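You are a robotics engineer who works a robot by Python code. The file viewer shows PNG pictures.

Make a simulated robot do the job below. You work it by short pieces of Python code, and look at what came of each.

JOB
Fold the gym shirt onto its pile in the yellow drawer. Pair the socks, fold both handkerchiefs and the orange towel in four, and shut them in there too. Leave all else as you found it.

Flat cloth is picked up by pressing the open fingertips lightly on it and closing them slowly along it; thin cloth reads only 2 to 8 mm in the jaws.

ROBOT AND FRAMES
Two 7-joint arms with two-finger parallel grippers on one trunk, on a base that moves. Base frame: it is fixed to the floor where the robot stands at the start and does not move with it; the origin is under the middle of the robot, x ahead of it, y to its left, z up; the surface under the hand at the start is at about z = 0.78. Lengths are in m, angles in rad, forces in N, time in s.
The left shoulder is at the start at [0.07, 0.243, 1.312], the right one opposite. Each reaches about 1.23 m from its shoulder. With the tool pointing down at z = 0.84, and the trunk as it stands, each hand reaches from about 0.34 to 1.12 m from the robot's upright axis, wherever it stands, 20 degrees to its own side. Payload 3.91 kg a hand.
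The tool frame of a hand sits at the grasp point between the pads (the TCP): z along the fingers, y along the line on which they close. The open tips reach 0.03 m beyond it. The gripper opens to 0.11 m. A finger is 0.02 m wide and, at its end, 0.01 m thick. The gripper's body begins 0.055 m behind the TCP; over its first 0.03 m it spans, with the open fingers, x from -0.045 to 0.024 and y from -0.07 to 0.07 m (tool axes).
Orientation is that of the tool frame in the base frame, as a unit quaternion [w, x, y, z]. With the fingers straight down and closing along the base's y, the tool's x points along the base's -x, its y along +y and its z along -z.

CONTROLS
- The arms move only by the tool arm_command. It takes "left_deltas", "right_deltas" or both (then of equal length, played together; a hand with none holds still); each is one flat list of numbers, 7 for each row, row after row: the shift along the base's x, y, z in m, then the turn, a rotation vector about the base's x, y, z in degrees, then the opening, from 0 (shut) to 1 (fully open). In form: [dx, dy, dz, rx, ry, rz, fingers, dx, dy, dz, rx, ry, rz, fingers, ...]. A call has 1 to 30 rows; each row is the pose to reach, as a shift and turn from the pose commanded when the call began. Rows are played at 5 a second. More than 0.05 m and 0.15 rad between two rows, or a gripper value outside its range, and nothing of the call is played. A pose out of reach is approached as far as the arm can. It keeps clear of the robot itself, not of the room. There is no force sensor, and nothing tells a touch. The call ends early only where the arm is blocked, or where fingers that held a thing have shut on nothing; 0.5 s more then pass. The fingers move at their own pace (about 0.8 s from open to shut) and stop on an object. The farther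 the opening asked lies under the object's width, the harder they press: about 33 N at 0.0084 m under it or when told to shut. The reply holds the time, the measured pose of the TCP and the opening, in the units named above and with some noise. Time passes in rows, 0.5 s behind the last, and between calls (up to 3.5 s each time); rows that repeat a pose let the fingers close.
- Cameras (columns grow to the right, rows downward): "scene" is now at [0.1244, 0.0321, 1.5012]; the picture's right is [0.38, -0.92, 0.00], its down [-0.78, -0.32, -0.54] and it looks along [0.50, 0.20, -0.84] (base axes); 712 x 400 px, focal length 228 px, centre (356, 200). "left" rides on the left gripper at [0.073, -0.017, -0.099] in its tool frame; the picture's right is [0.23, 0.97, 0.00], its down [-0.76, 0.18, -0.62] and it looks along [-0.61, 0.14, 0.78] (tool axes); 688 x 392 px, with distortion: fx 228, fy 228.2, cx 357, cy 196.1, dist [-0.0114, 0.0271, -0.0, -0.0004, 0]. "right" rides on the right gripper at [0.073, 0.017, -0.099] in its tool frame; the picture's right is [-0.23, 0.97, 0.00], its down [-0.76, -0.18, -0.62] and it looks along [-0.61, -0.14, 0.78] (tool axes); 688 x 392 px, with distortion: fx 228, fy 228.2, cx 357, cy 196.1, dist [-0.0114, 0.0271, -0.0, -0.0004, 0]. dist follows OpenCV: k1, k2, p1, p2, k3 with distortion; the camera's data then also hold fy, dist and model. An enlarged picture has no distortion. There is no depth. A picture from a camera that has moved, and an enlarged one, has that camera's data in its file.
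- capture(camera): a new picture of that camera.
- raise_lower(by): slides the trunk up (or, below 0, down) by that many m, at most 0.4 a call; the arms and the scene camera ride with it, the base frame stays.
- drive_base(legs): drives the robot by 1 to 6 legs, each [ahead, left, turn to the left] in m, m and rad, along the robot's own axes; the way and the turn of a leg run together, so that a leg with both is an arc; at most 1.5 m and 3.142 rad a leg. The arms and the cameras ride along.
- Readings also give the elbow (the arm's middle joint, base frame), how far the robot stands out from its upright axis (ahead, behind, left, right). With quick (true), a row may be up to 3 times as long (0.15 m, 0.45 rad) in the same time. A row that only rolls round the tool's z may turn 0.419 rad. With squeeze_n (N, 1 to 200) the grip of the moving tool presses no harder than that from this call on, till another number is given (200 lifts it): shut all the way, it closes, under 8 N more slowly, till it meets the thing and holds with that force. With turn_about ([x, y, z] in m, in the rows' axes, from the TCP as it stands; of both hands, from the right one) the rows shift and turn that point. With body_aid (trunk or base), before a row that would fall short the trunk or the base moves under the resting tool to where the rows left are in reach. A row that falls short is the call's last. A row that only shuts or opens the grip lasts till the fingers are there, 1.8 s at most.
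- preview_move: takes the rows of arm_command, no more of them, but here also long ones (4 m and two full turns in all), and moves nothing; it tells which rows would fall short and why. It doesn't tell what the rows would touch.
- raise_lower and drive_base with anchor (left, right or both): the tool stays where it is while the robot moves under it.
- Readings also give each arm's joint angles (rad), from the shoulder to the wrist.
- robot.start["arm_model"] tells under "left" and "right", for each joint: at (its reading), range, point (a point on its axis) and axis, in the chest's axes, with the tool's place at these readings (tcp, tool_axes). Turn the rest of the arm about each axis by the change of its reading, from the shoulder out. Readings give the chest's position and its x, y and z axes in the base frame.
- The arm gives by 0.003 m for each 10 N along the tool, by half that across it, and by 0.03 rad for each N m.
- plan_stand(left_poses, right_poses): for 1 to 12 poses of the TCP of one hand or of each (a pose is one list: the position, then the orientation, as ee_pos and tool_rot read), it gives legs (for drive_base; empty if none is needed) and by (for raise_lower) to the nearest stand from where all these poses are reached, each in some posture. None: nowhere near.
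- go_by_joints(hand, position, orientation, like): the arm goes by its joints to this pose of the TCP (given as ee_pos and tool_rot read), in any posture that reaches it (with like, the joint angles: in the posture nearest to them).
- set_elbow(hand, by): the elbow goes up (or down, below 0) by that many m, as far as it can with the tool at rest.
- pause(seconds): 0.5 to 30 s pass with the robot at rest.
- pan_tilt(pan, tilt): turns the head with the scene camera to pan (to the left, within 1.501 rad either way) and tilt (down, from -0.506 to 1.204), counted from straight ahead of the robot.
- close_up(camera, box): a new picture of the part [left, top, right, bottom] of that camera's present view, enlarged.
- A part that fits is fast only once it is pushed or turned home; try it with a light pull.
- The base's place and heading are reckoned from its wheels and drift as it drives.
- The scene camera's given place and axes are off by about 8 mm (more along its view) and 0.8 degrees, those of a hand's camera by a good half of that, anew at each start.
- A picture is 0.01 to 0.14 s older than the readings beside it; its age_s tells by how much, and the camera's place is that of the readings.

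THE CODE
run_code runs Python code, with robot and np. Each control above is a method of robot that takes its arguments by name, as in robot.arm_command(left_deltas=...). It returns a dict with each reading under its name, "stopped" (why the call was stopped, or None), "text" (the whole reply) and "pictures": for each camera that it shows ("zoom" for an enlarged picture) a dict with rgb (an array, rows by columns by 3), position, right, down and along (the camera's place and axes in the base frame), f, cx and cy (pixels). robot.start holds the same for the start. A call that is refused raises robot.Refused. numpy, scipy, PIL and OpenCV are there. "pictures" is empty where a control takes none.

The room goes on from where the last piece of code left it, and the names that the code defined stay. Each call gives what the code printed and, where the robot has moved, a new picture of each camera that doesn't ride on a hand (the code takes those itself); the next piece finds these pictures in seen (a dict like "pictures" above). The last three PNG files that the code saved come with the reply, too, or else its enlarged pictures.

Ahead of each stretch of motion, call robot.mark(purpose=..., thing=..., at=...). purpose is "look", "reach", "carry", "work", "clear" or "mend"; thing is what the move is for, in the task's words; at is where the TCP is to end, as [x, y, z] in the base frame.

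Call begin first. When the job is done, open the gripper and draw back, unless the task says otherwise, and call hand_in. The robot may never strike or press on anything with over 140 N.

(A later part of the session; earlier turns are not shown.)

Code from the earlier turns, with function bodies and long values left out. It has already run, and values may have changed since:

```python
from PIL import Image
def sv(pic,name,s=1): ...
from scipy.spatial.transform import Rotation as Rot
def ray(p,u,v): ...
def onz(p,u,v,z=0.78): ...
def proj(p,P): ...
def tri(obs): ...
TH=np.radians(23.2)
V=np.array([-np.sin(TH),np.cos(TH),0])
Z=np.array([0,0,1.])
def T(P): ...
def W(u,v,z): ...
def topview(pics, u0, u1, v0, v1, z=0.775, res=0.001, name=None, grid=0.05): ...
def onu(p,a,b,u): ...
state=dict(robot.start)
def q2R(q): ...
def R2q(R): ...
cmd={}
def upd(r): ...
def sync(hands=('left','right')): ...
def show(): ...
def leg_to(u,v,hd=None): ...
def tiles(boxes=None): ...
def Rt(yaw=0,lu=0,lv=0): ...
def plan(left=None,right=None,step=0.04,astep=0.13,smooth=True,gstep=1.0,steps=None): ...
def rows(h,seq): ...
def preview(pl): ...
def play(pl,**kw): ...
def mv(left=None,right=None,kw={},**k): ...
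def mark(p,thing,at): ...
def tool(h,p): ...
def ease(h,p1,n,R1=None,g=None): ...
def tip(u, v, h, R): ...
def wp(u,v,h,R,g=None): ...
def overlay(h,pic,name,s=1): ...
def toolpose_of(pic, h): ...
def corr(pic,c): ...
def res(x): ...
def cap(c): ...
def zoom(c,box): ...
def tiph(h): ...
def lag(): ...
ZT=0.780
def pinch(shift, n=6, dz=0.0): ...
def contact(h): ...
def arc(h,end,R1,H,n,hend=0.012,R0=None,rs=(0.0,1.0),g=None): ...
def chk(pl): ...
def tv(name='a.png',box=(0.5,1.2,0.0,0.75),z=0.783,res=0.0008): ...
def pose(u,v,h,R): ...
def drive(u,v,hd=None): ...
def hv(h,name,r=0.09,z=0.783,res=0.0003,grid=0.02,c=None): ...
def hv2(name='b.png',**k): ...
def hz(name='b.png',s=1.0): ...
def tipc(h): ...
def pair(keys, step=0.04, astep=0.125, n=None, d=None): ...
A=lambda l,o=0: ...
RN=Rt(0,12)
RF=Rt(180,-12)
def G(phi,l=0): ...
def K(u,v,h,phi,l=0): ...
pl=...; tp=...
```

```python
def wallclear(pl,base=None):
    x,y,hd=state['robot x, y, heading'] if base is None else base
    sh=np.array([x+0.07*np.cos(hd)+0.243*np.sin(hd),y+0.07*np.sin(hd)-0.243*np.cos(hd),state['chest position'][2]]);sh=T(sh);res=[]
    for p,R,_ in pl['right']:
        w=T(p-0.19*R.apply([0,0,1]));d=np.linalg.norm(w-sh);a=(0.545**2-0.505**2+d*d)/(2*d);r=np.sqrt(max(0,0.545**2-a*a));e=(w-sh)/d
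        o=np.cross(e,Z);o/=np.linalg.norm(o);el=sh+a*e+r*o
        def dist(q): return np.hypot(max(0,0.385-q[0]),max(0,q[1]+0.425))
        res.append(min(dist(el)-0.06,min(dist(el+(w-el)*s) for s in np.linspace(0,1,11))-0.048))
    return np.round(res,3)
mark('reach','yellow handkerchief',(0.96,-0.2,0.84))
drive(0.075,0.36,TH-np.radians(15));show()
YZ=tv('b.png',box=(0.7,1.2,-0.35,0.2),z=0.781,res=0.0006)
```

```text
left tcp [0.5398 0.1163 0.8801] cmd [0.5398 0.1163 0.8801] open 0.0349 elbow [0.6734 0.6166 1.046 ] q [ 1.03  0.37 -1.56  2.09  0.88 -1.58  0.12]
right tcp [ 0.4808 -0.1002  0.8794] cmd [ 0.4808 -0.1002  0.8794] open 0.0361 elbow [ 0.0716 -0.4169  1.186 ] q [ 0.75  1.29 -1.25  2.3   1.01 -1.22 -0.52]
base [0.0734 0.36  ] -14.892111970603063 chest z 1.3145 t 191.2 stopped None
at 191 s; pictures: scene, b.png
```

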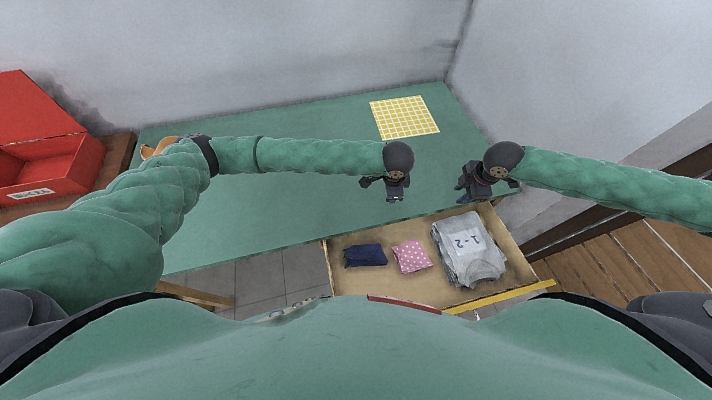

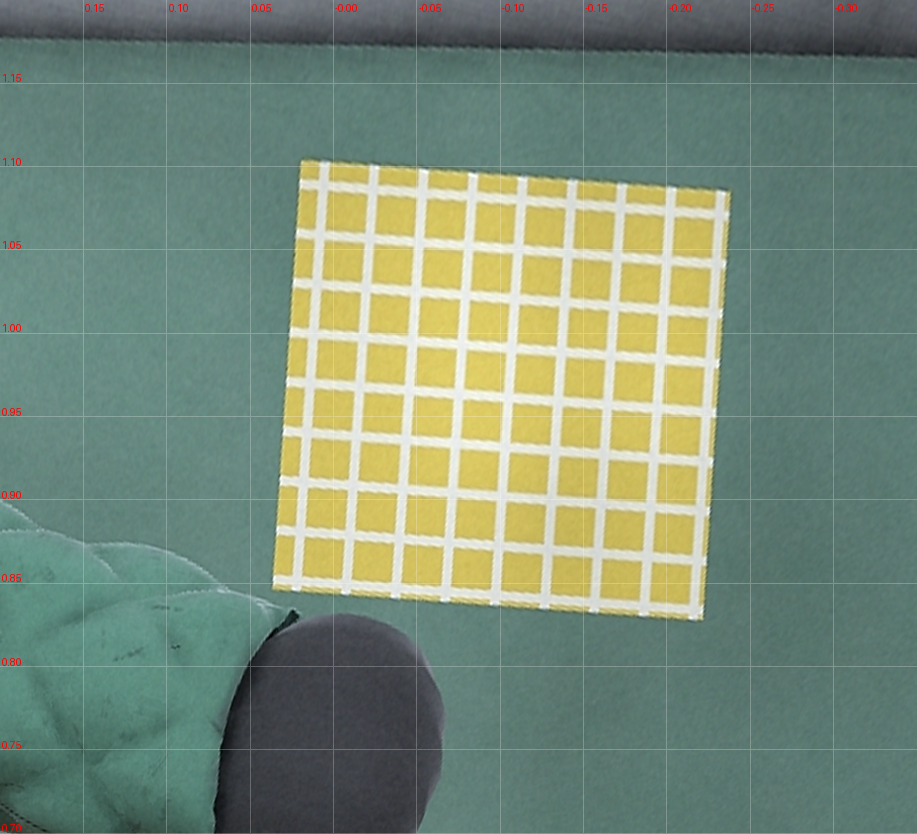

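```python
RL=Rt(-94);RR=Rt(86)
pl=plan(left=[wp(0.80,0.13,0.07,Rt(-96),0.035),wp(0.93,0.08,0.05,RL,0.035),wp(0.974,0.010,0.028,RL,0.035)],right=[wp(0.76,-0.08,0.07,Rt(82),0.036),wp(0.91,-0.135,0.05,RR,0.036),wp(0.958,-0.212,0.028,RR,0.036)],step=0.042)
wc=wallclear(pl);print(wc)
if chk(pl) and wc.min()>0.025:
    mark('reach','yellow handkerchief',tip(0.958,-0.212,0.028,RR));play(pl);show();lag()
    hv2('b.png',z=0.780,r=0.15,res=0.0005)
```

```text
[0.129 0.102 0.079 0.062 0.043 0.028 0.026 0.034 0.052 0.073 0.096 0.112 0.127]
left max step 0.04251179012670107 0.03328723386864004
right max step 0.04545540606961734 0.030786444190309667
preview 13 rows: every row is in reach
left tcp [0.974  0.0111 0.8376] cmd [0.974 0.01  0.838] open 0.0349 elbow [0.6837 0.4174 1.122 ] q [ 1.2   0.01 -1.4   0.78  1.19 -1.41 -0.62]
right tcp [ 0.9578 -0.2114  0.8386] cmd [ 0.958 -0.212  0.838] open 0.0361 elbow [ 0.4575 -0.2222  1.119 ] q [ 1.14  0.49 -1.24  0.89  1.2  -1.42 -1.4 ]
base [0.0733 0.3601] -14.892111970603063 chest z 1.3141 t 194.5 stopped None
left tip z 0.8076 lag [ 0.0314  1.0846 -0.4   ] open 0.0349
right tip z 0.8086 lag [-0.2298  0.5993  0.6   ] open 0.0361
at 195 s; pictures: scene, b.png
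```

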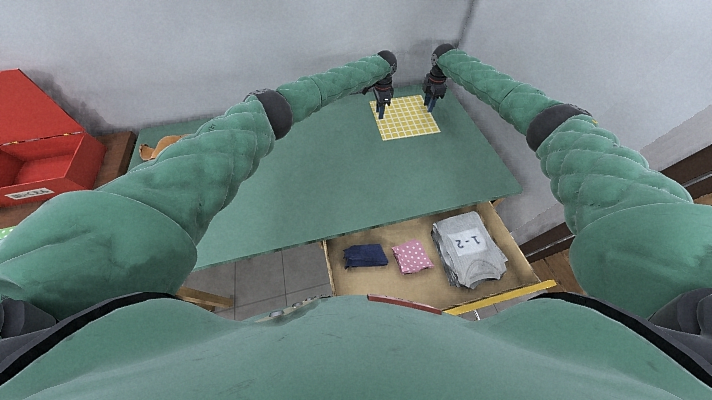

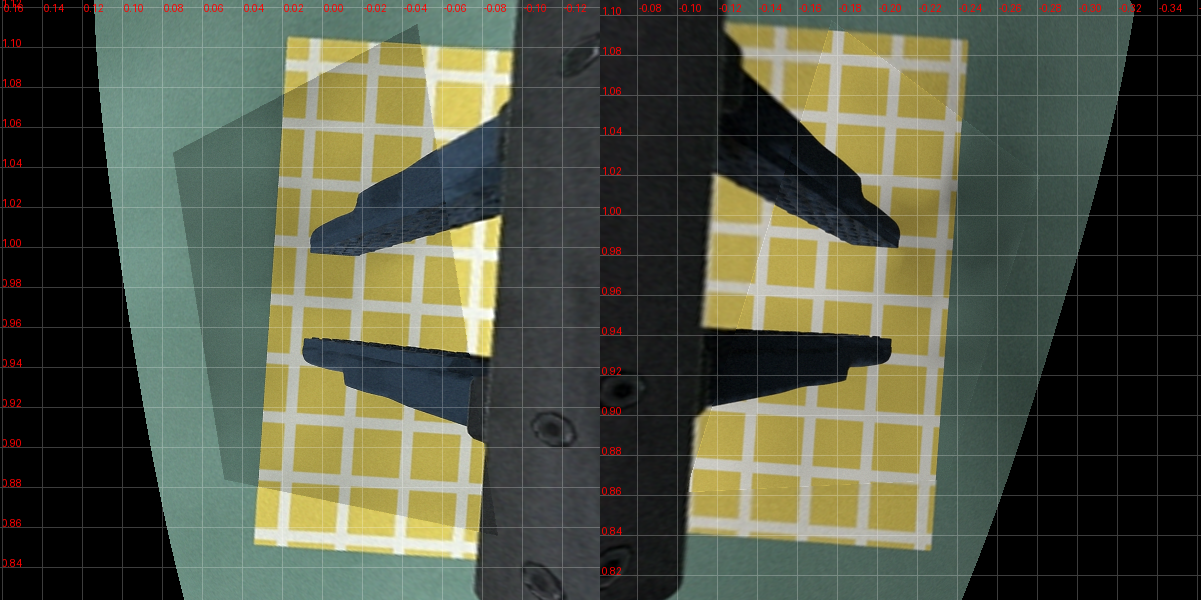

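```python
mark('reach','yellow handkerchief',tip(0.961,-0.219,0,RR))
mv(left=[wp(0.977,0.007,0.008,RL),wp(0.977,0.007,-0.0002,RL)],right=[wp(0.9613,-0.219,0.008,RR),wp(0.9613,-0.219,-0.0007,RR)],steps=[0.015,0.005]);lag()
mark('work','pinch the yellow handkerchief',tip(0.961,-0.219,0,RR))
pinch({'left':(0,0),'right':(0,0)},n=6);lag();hz('b.png')
if min(state['left_opening'],state['right_opening'])>0.001:
    pl=pair([(0.969,-0.10,0.07,-94,RL,RR),(0.96,-0.03,0.135,-93,Rt(-93,3),Rt(87,3)),(0.82,0.26,0.13,-90,*A(10))],step=0.038)
    wc=wallclear(pl);print(wc)
    if chk(pl) and wc.min()>0.025:
        mark('work','fold the yellow handkerchief in half',(0.82,0.15,0.94));play(pl);show();lag()
        sv(zoom('scene',[240,80,390,170]),'a.png',1.5);Image.fromarray(np.hstack([cap('left')['rgb'],cap('right')['rgb']])).save('c.png')
```

```text
preview 4 rows: every row is in reach
left tip z 0.7816 lag [0.1826 0.014  1.8   ] open 0.0349
right tip z 0.7810 lag [-0.0766  0.6794  1.7   ] open 0.0361
left tip z 0.7816 lag [ 0.6553 -0.4062  1.8   ] open 0.0017
right tip z 0.7810 lag [0.7112 0.2329 1.7   ] open 0.0017
[0.135 0.125 0.114 0.102 0.096 0.096 0.095 0.095 0.095 0.096 0.098 0.102 0.108 0.113 0.117]
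left max step 0.04321963718112719 0.02125157485383714
right max step 0.04251722817210874 0.021251574853837107
preview 15 rows: every row is in reach
left tcp [0.8143 0.3742 0.9397] cmd [0.8148 0.3733 0.9395] open 0.0017 elbow [0.6422 0.8562 1.159 ] q [ 1.15  0.85 -1.41  1.98  1.08 -1.5  -0.19]
right tcp [0.8149 0.1476 0.9404] cmd [0.8148 0.1467 0.9395] open 0.0017 elbow [ 0.4437 -0.2239  1.095 ] q [ 1.09  0.5  -1.3   1.75  1.02 -1.57 -0.66]
base [0.0733 0.3601] -14.892111970603063 chest z 1.3136 t 202.7 stopped None
left tip z 0.9095 lag [-0.4451  0.8784  0.1558] open 0.0017
right tip z 0.9101 lag [0.0614 0.9064 0.8558] open 0.0017
at 203 s; pictures: scene, b.png, a.png, c.png
```

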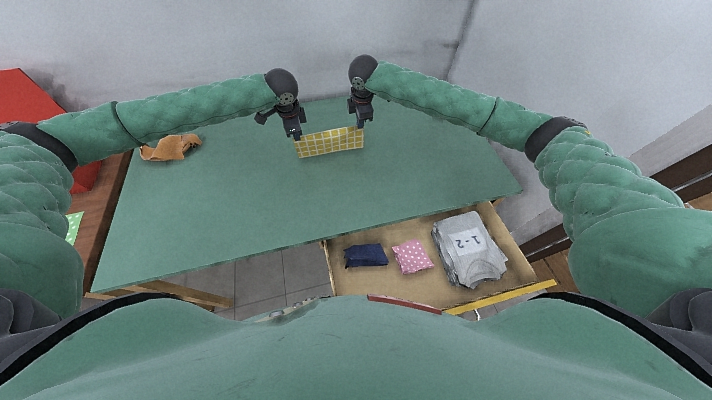

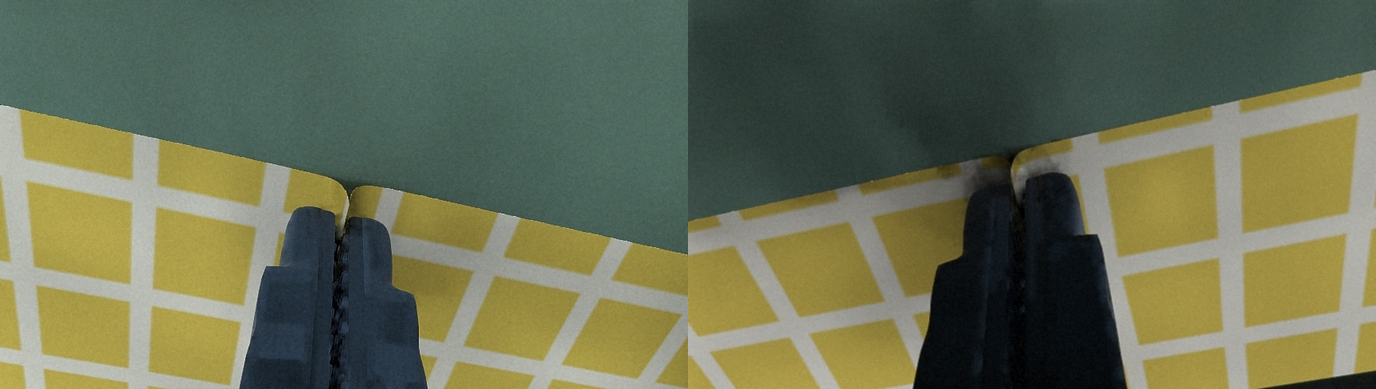

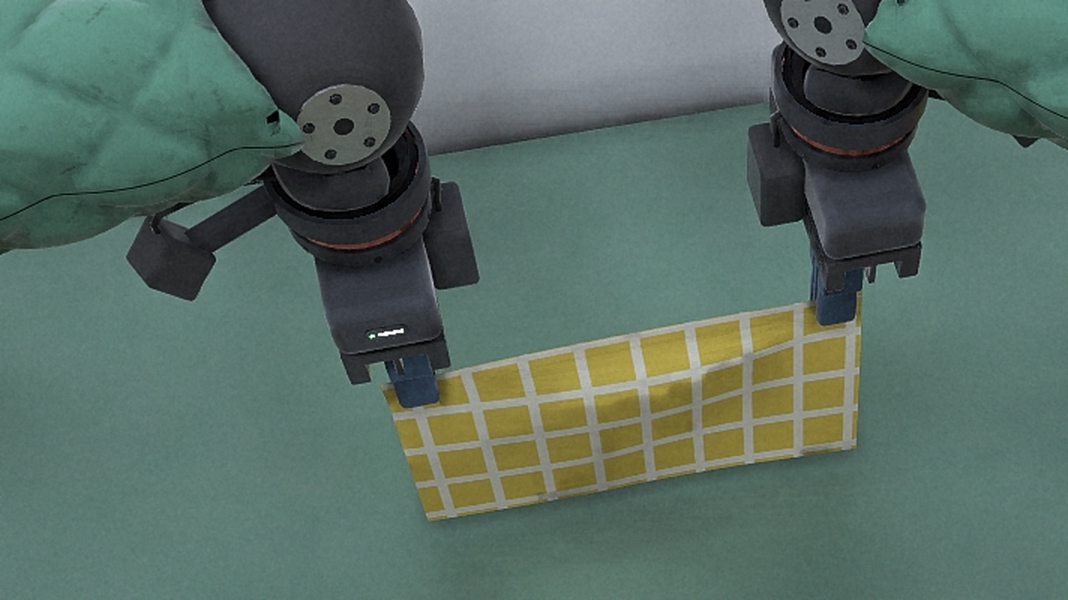

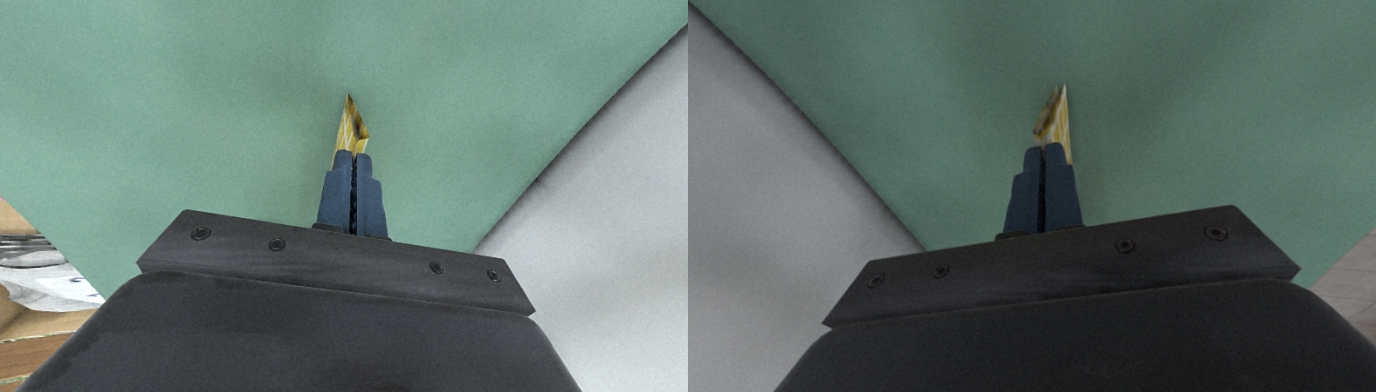

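```python
pl=pair([(0.80,0.26,0.107,-90,*A(15)),(0.77,0.26,0.09,-90,*A(23)),(0.722,0.26,0.05,-90,*A(35)),(0.672,0.26,0.013,-90,*A(47))],step=0.02)
if chk(pl):
    mark('work','fold the yellow handkerchief in half',(0.65,0.15,0.815));play(pl);lag()
    a,b=tipc('left'),tipc('right')
    mark('clear','yellow handkerchief',(0.63,0.15,0.87))
    mv(left=[wp(a[0]+0.004,a[1],0.018,Rt(-90,47),0.018),wp(a[0]-0.03,a[1],0.03,Rt(-90,43),0.022),wp(a[0]-0.035,a[1],0.07,Rt(-80,25),0.03)],
       right=[wp(b[0]+0.004,b[1],0.018,Rt(90,47),0.018),wp(b[0]-0.03,b[1],0.03,Rt(90,43),0.022),wp(b[0]-0.02,b[1],0.07,Rt(100,25),0.03)],steps=[0.02,0.02,0.035],gstep=0.08)
    show();tv('a.png',box=(0.55,0.9,0.03,0.48),z=0.782,res=0.0005);hv2('b.png',z=0.782,r=0.15,res=0.0005)
```

```text
left max step 0.02109077909089268 0.07528646113282687
right max step 0.02109077909089266 0.07528646113282692
preview 12 rows: every row is in reach
left tip z 0.7900 lag [-0.3197  0.3835 -0.16  ] open 0.0017
right tip z 0.7904 lag [0.7514 0.7135 0.24  ] open 0.0018
preview 7 rows: every row is in reach
left tcp [0.6251 0.3697 0.8776] cmd [0.6251 0.3685 0.8775] open 0.0305 elbow [0.5931 0.8686 1.074 ] q [ 0.89  0.85 -1.49  2.34  0.52 -1.63  0.33]
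right tcp [0.6408 0.1418 0.8777] cmd [0.6401 0.1419 0.8775] open 0.0305 elbow [ 0.325  -0.3002  1.062 ] q [ 0.93  0.73 -1.44  2.18  0.61 -1.41 -0.56]
base [0.0732 0.36  ] -14.892111970603063 chest z 1.3145 t 209.0 stopped None
at 209 s; pictures: scene, a.png, b.png
```

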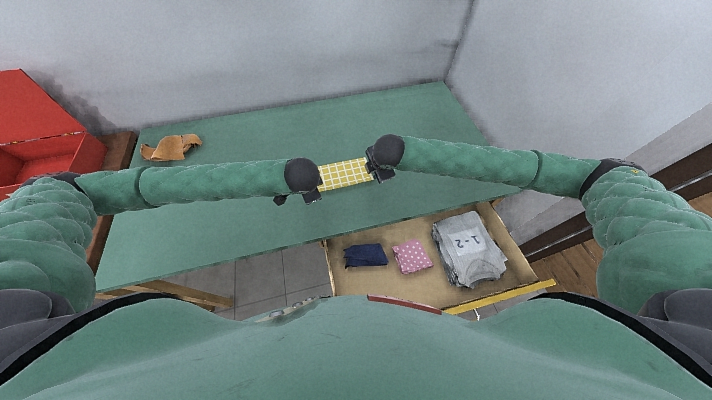

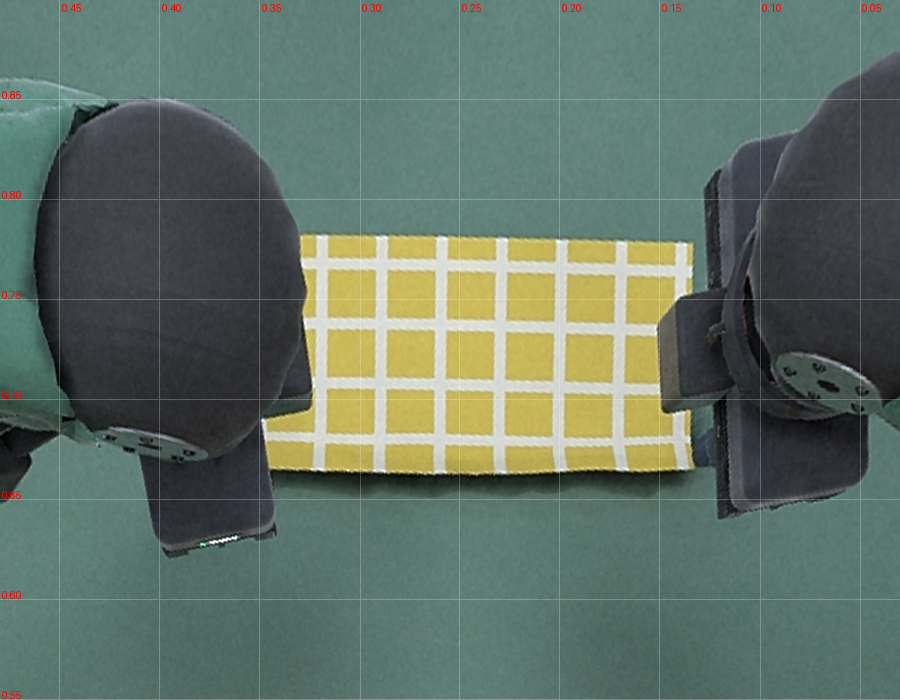

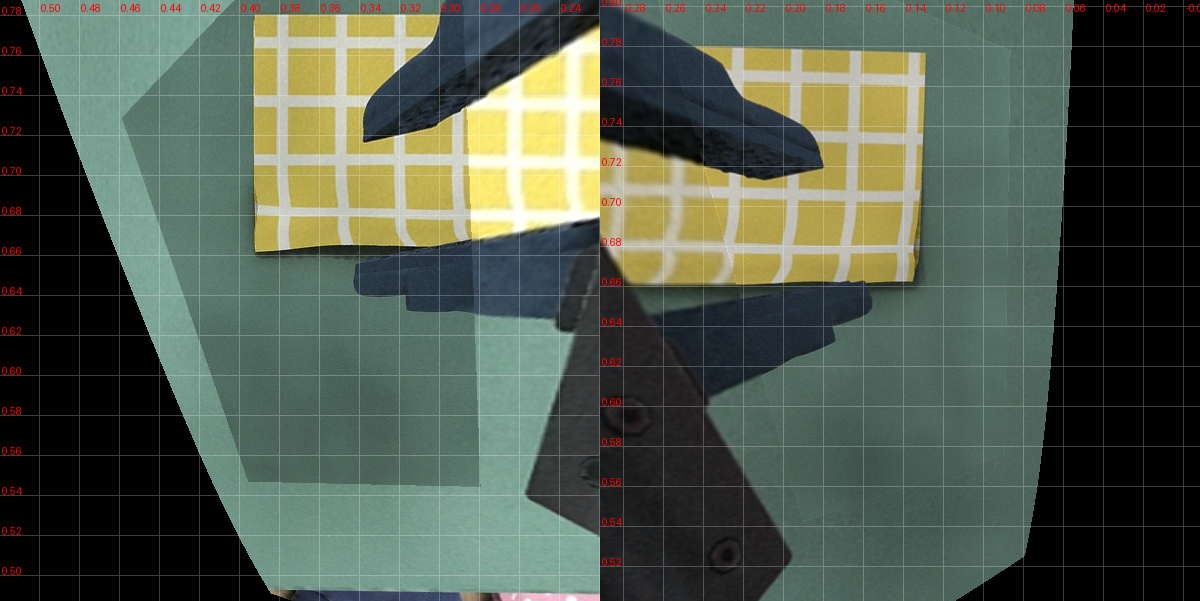

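```python
pl=plan(left=[wp(0.635,0.34,0.065,Rt(-40,18),0.036),wp(0.665,0.2615,0.025,RN,0.04),wp(0.665,0.2615,0.008,RN),wp(0.665,0.2615,0.0002,RN)],
        right=[wp(0.75,0.17,0.065,Rt(140,6),0.036),wp(0.773,0.260,0.025,RF,0.04),wp(0.773,0.260,0.008,RF),wp(0.773,0.260,-0.0004,RF)],astep=0.14,steps=[0.04,0.04,0.012,0.005])
print(wallclear(pl).min())
if chk(pl):
    mark('reach','yellow handkerchief',tip(0.773,0.26,0,RF));play(pl);show();lag()
    hv2('b.png',z=0.781,r=0.15,res=0.0005)
```

```text
0.054
left max step 0.020168581125100688 0.12124980415390689
right max step 0.026245874310100593 0.1310939690588591
preview 15 rows: every row is in reach
left tcp [0.6684 0.2631 0.8131] cmd [0.6685 0.2615 0.8116] open 0.0395 elbow [0.5497 0.7545 0.936 ] q [ 0.62  0.56 -1.13  2.03  0.59 -1.73  1.44]
right tcp [0.7702 0.2607 0.8126] cmd [0.7695 0.26   0.811 ] open 0.0395 elbow [ 0.5126 -0.1316  1.101 ] q [ 1.16  0.29 -1.61  1.52  1.36 -1.51 -2.16]
base [0.0732 0.36  ] -14.892111970603063 chest z 1.3149 t 212.2 stopped None
left tip z 0.7817 lag [-0.1616  1.5691  1.4765] open 0.0395
right tip z 0.7811 lag [0.7153 0.6768 1.5765] open 0.0395
at 212 s; pictures: scene, b.png
```

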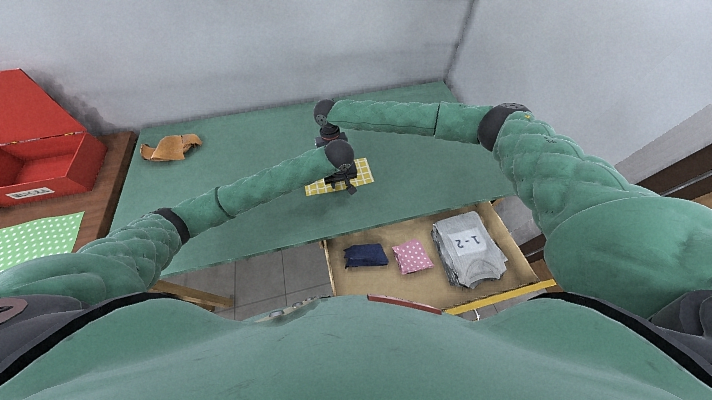

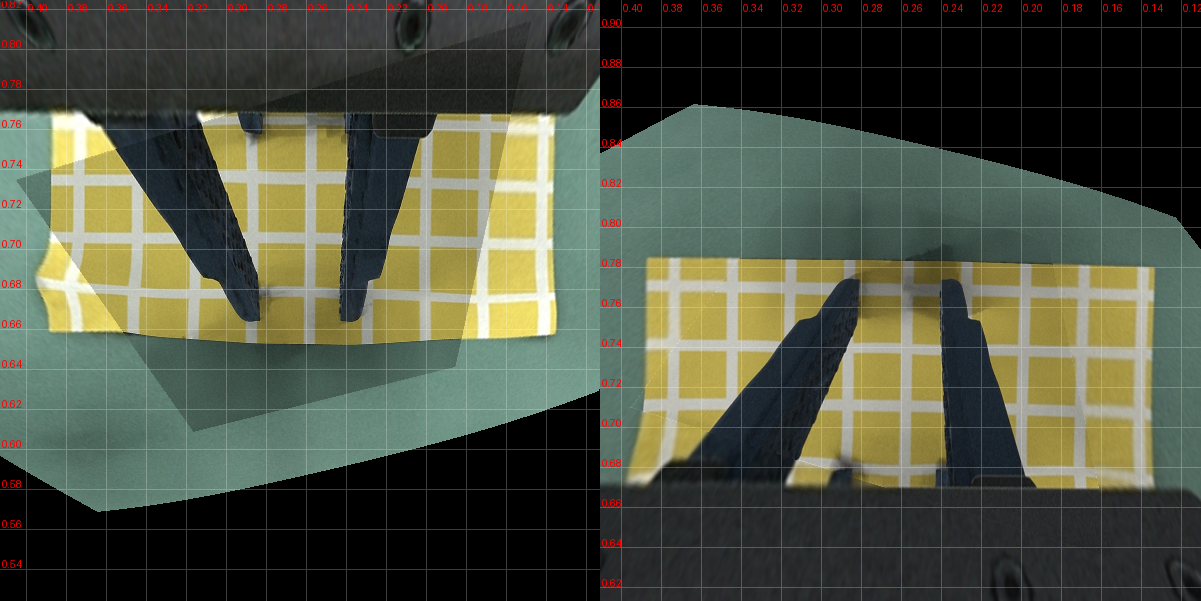

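```python
mark('work','pinch the yellow handkerchief',tip(0.773,0.26,0,RF))
pinch({'left':(0,0),'right':(0,0)},n=6);lag();hz('b.png')
pl=pair([K(0.718,0.261,0.07,0),K(0.70,0.24,0.135,-15),K(0.62,0.06,0.14,-105,0)],step=0.035)
print(wallclear(pl).min())
if chk(pl) and min(state['left_opening'],state['right_opening'])>0.001:
    mark('carry','folded yellow handkerchief',(0.62,0.01,0.95));play(pl);show()
    drive(-0.15,0.28);show()
    tv('a.png',box=(0.1,0.55,-0.3,0.42),z=0.622,res=0.0007);Image.fromarray(np.hstack([cap('left')['rgb'],cap('right')['rgb']])).save('c.png')
```

```text
left tip z 0.7816 lag [0.2979 1.3722 1.3765] open 0.002
right tip z 0.7811 lag [0.7022 0.9001 1.4765] open 0.0018
0.019
left max step 0.037518537869148764 0.12139859594102215
right max step 0.03934639297654323 0.12139859594102213
preview 19 rows: every row is in reach
left tcp [0.6331 0.1088 0.9491] cmd [0.6331 0.1087 0.9493] open 0.002 elbow [0.6794 0.6434 1.063 ] q [ 1.04  0.42 -1.34  1.97  1.14 -1.54 -0.11]
right tcp [0.6066 0.0111 0.949 ] cmd [0.6069 0.0113 0.9493] open 0.0018 elbow [ 0.2438 -0.383   1.164 ] q [ 1.07  0.99 -1.36  2.15  1.32 -1.35 -0.45]
base [0.0732 0.36  ] -14.892111970603063 chest z 1.3143 t 219.9 stopped None
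left tcp [0.457  0.1884 0.9473] cmd [0.457  0.1884 0.9473] open 0.002 elbow [0.3611 0.7156 1.062 ] q [ 1.04  0.42 -1.34  1.97  1.14 -1.54 -0.11]
right tcp [0.4572 0.0875 0.9481] cmd [0.4572 0.0875 0.9481] open 0.0018 elbow [ 0.2073 -0.387   1.163 ] q [ 1.07  0.99 -1.36  2.15  1.32 -1.35 -0.45]
base [-0.1567  0.287 ] -0.33898397428015287 chest z 1.3143 t 222.0 stopped None
at 223 s; pictures: scene, b.png, a.png, c.png
```

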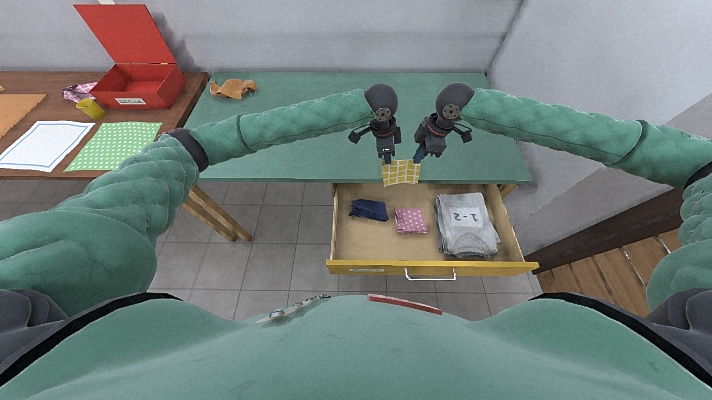

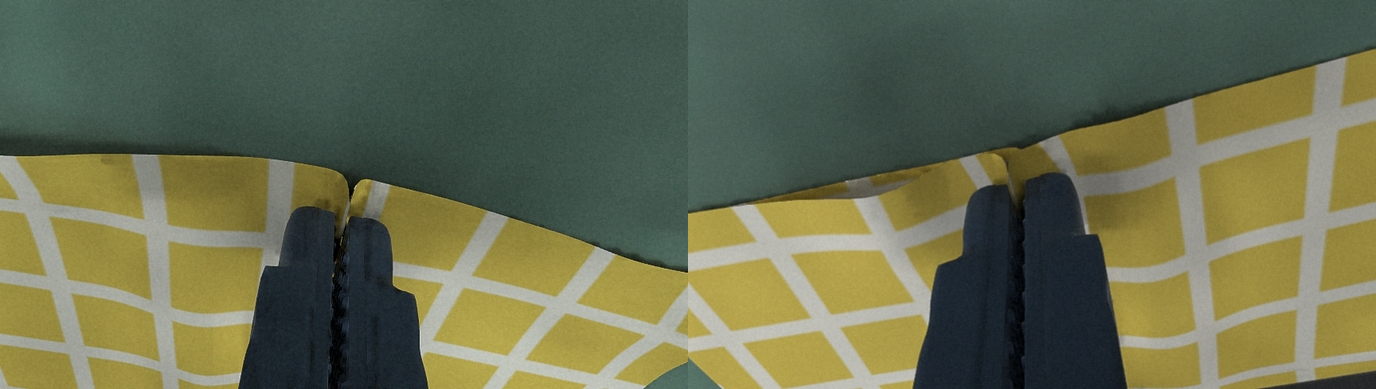

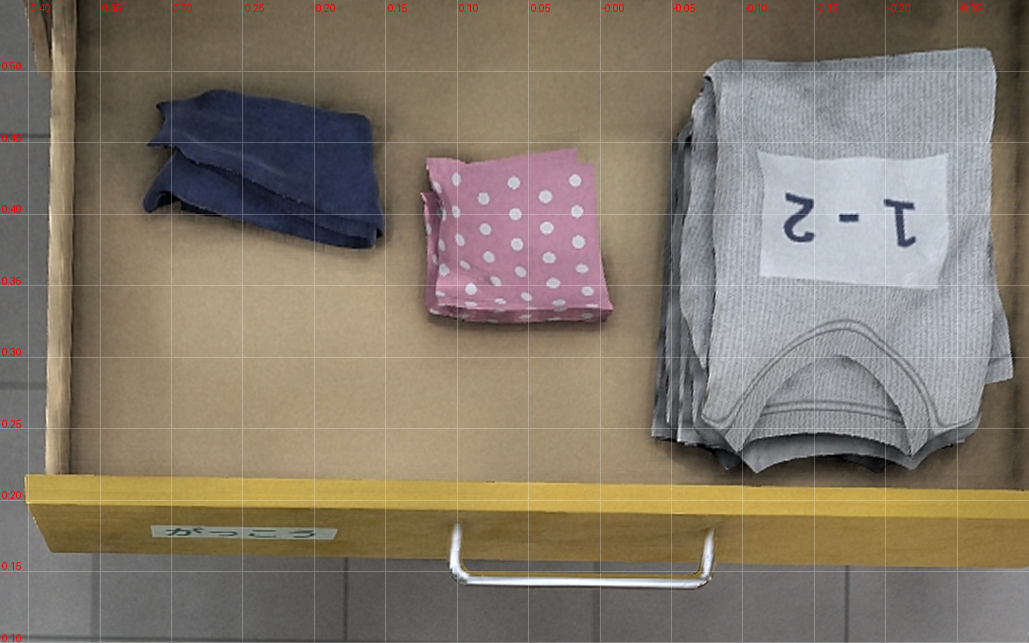

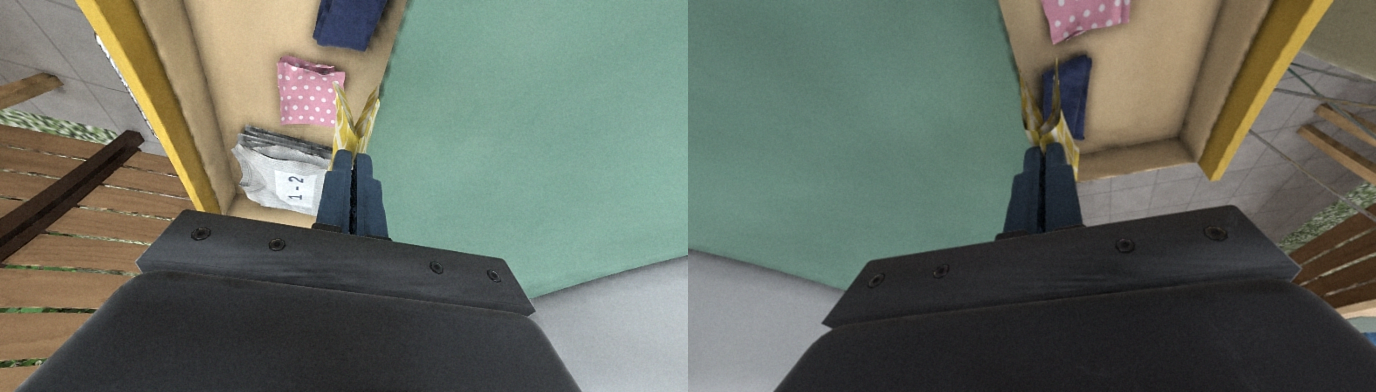

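```python
pl=pair([K(0.40,0.11,0.12,-90,0),K(0.25,0.06,0.04,-90,-8),K(0.213,0.055,-0.035,-90,-18)],step=0.035)
print(wallclear(pl).min())
ok2=preview(pair([K(0.40,0.11,0.12,-90,0),K(0.25,0.06,0.04,-90,-8),K(0.213,0.055,-0.035,-90,-18),K(0.312,0.055,-0.143,-90,-33)],step=0.035))
if chk(pl) and ok2:
    mark('carry','folded yellow handkerchief',(0.22,0.0,0.775));play(pl);show()
    Image.fromarray(np.hstack([cap('left')['rgb'],cap('right')['rgb']])).save('c.png');sv(zoom('scene',[350,190,500,280]),'a.png',1.3)
```

```text
0.113
preview 16 rows: every row is in reach
left max step 0.03374175072872884 0.06681001949707434
right max step 0.03374175072872888 0.06681001949707434
preview 12 rows: every row is in reach
left tcp [0.22   0.1053 0.7738] cmd [0.2221 0.1055 0.7729] open 0.002 elbow [0.2747 0.646  0.921 ] q [ 0.74  0.29 -1.53  1.97  1.04 -1.45  0.08]
right tcp [0.22   0.0045 0.7746] cmd [0.2221 0.0045 0.7729] open 0.0018 elbow [ 0.0716 -0.4474  1.147 ] q [ 0.75  1.21 -1.54  2.26  1.25 -1.17 -0.52]
base [-0.1563  0.2871] -0.3962797537932352 chest z 1.3143 t 225.8 stopped None
at 226 s; pictures: scene, c.png, a.png
```

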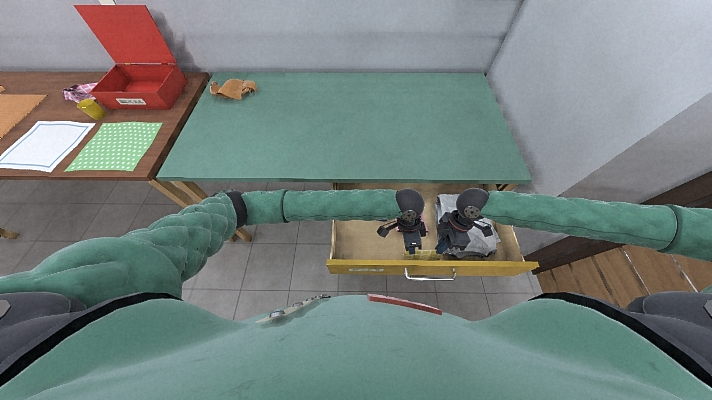

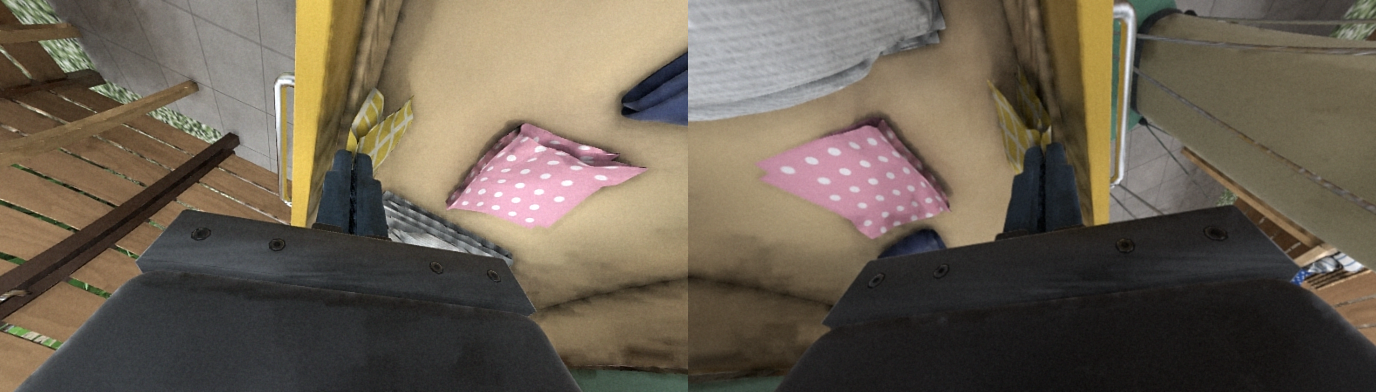

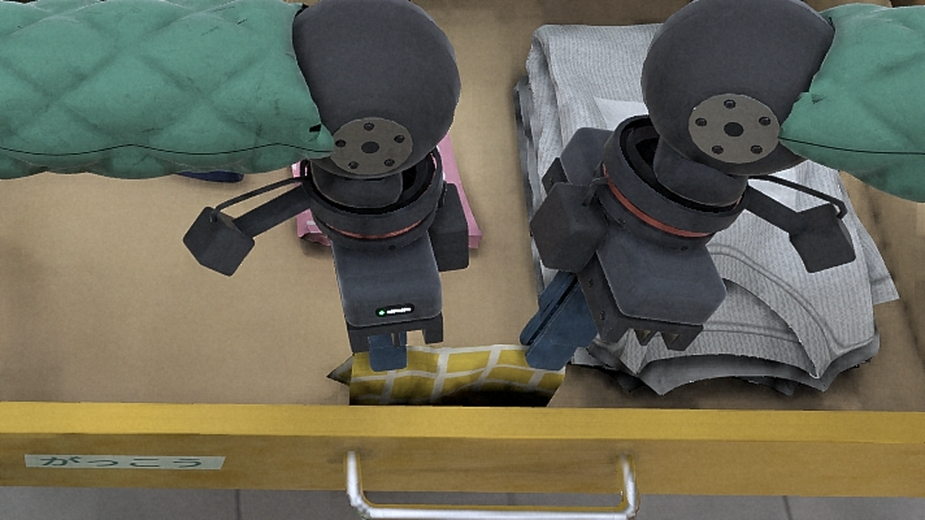

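```python
pl=pair([K(0.214,0.055,-0.052,-90,-20),K(0.246,0.055,-0.066,-90,-25),K(0.287,0.055,-0.105,-90,-30),K(0.314,0.055,-0.141,-90,-34)],step=0.016)
if chk(pl):
    mark('carry','folded yellow handkerchief',(0.33,0.0,0.665));play(pl);lag()
    Image.fromarray(np.hstack([cap('left')['rgb'],cap('right')['rgb']])).save('c.png');sv(zoom('scene',[350,190,500,280]),'a.png',1.3)
```

```text
left max step 0.019147036698868258 0.03760974805160708
right max step 0.019147036698868223 0.03760974805160714
preview 12 rows: every row is in reach
left tip z 0.6362 lag [-1.6416 -0.2203  1.2724] open 0.002
right tip z 0.6358 lag [-2.2349  0.4359  0.7724] open 0.0018
at 229 s; pictures: scene, c.png, a.png
```

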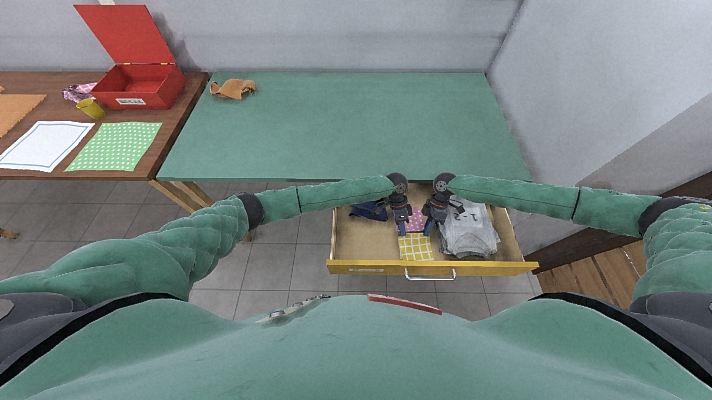

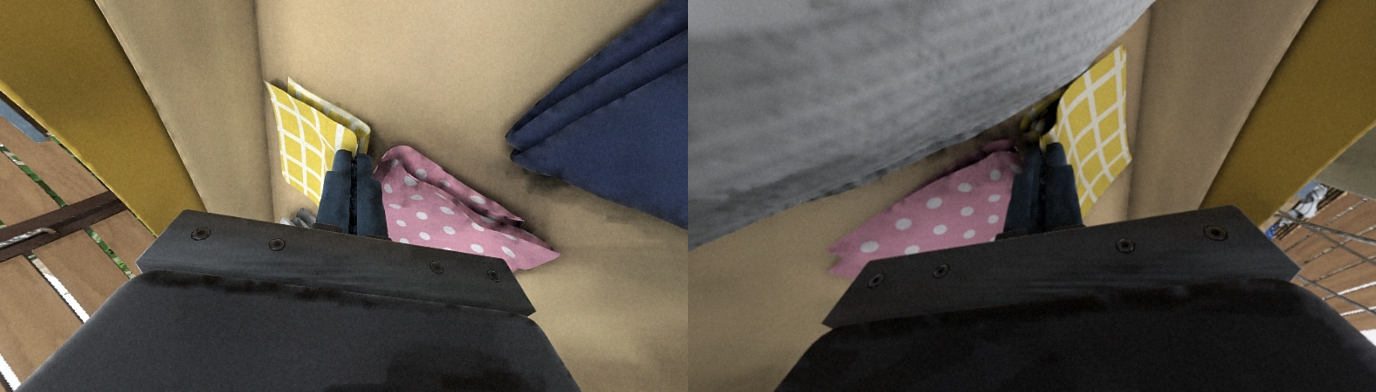

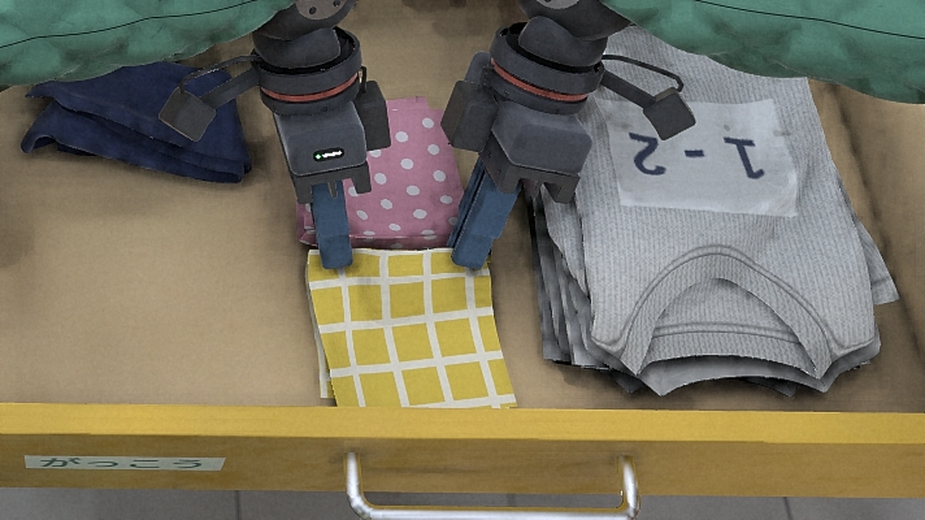

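```python
a,b=tipc('left'),tipc('right');Ra,Rb=cmd['left'][1],cmd['right'][1]
mark('clear','yellow handkerchief',(0.33,0.0,0.70))
pl=plan(left=[tp(a[0]-0.002,a[1],a[2]+0.004,Ra,0.018),tp(a[0]+0.012,a[1],a[2]+0.026,G(-90,-22)*RN,0.018),tp(0.33,a[1],-0.10,G(-90,0)*RN,0.018)],
       right=[tp(b[0]-0.002,b[1],b[2]+0.004,Rb,0.018),tp(b[0]+0.012,b[1],b[2]+0.026,G(-90,-22)*RF,0.018),tp(0.33,b[1],-0.10,G(-90,0)*RF,0.018)],steps=[0.02,0.02,0.03],gstep=0.08)
if chk(pl): play(pl)
La=zoom('left',[220,40,500,230]);Ra_=zoom('right',[220,40,500,230]);Image.fromarray(np.hstack([La['rgb'],Ra_['rgb']])).save('c.png')
hv2('b.png',z=0.635,r=0.12,res=0.0004,c=(0.33,0.055));sv(zoom('scene',[370,200,470,265]),'a.png',1.3)
```

```text
left max step 0.01556742334954107 0.12276014808388049
right max step 0.015567423349541087 0.12276014808388049
preview 7 rows: every row is in reach
at 231 s; pictures: scene, c.png, b.png, a.png
```

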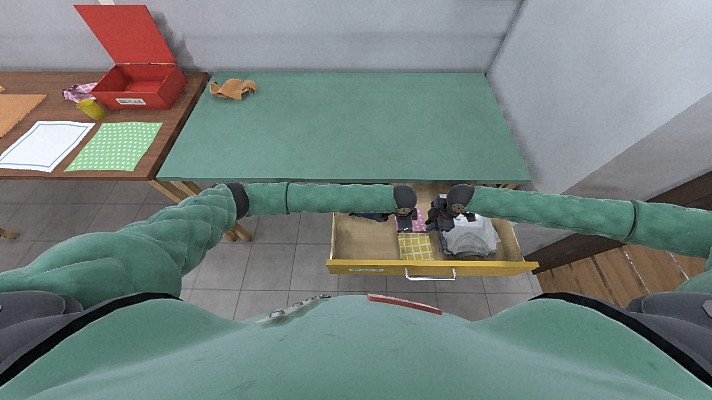

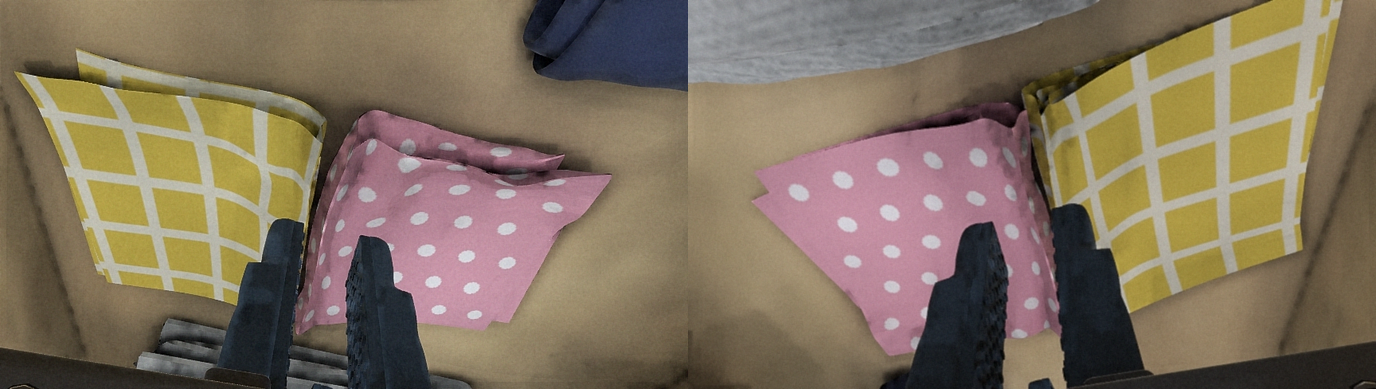

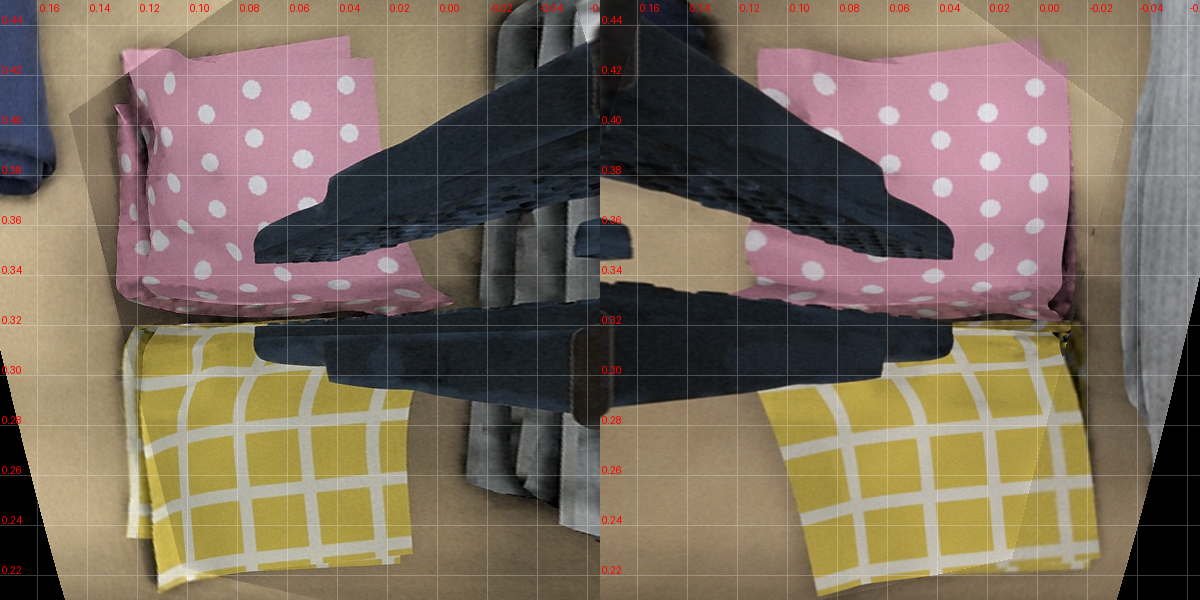

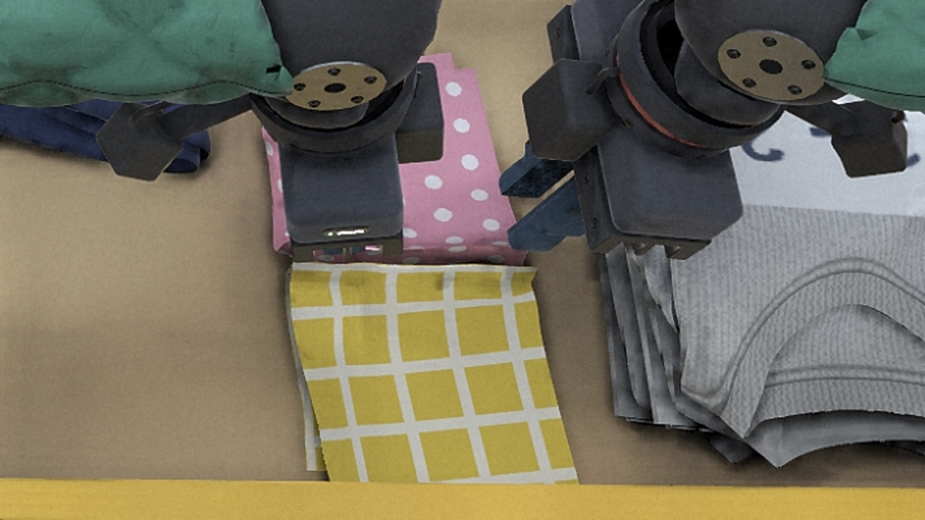

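```python
mark('clear','handkerchiefs in the drawer',(0.42,0.0,0.92))
mv(left=[wp(0.335,0.13,-0.02,Rt(-90,0,-8),0.03),wp(0.42,0.36,0.12,Rt(-70,5,0),0.036)],right=[wp(0.335,0.01,-0.02,Rt(90,0,8),0.03),wp(0.42,0.03,0.12,Rt(70,5,0),0.036)],step=0.045)
tv('c.png',box=(0.1,0.55,-0.3,0.42),z=0.622,res=0.0007)
mark('reach','orange towel',(0.96,0.86,0.85))
drive(0.16,0.72);show()
TW1=tv('a.png',box=(0.88,1.2,0.7,1.1),z=0.80,res=0.0004);sv(TW1,'b.png',1.6)
```

```text
preview 10 rows: every row is in reach
left tcp [0.7377 0.7876 0.9318] cmd [0.7377 0.7876 0.9318] open 0.037 elbow [0.6165 1.2785 1.078 ] q [ 0.99  0.69 -1.35  2.2   1.02 -1.67  0.2 ]
right tcp [0.7361 0.4614 0.9318] cmd [0.7361 0.4614 0.9318] open 0.0358 elbow [0.4853 0.0205 1.165 ] q [ 1.02  1.07 -1.37  2.26  1.1  -1.48 -0.05]
base [0.1663 0.7268] -0.5681670923324823 chest z 1.314 t 237.7 stopped None
at 238 s; pictures: scene, c.png, a.png, b.png
```

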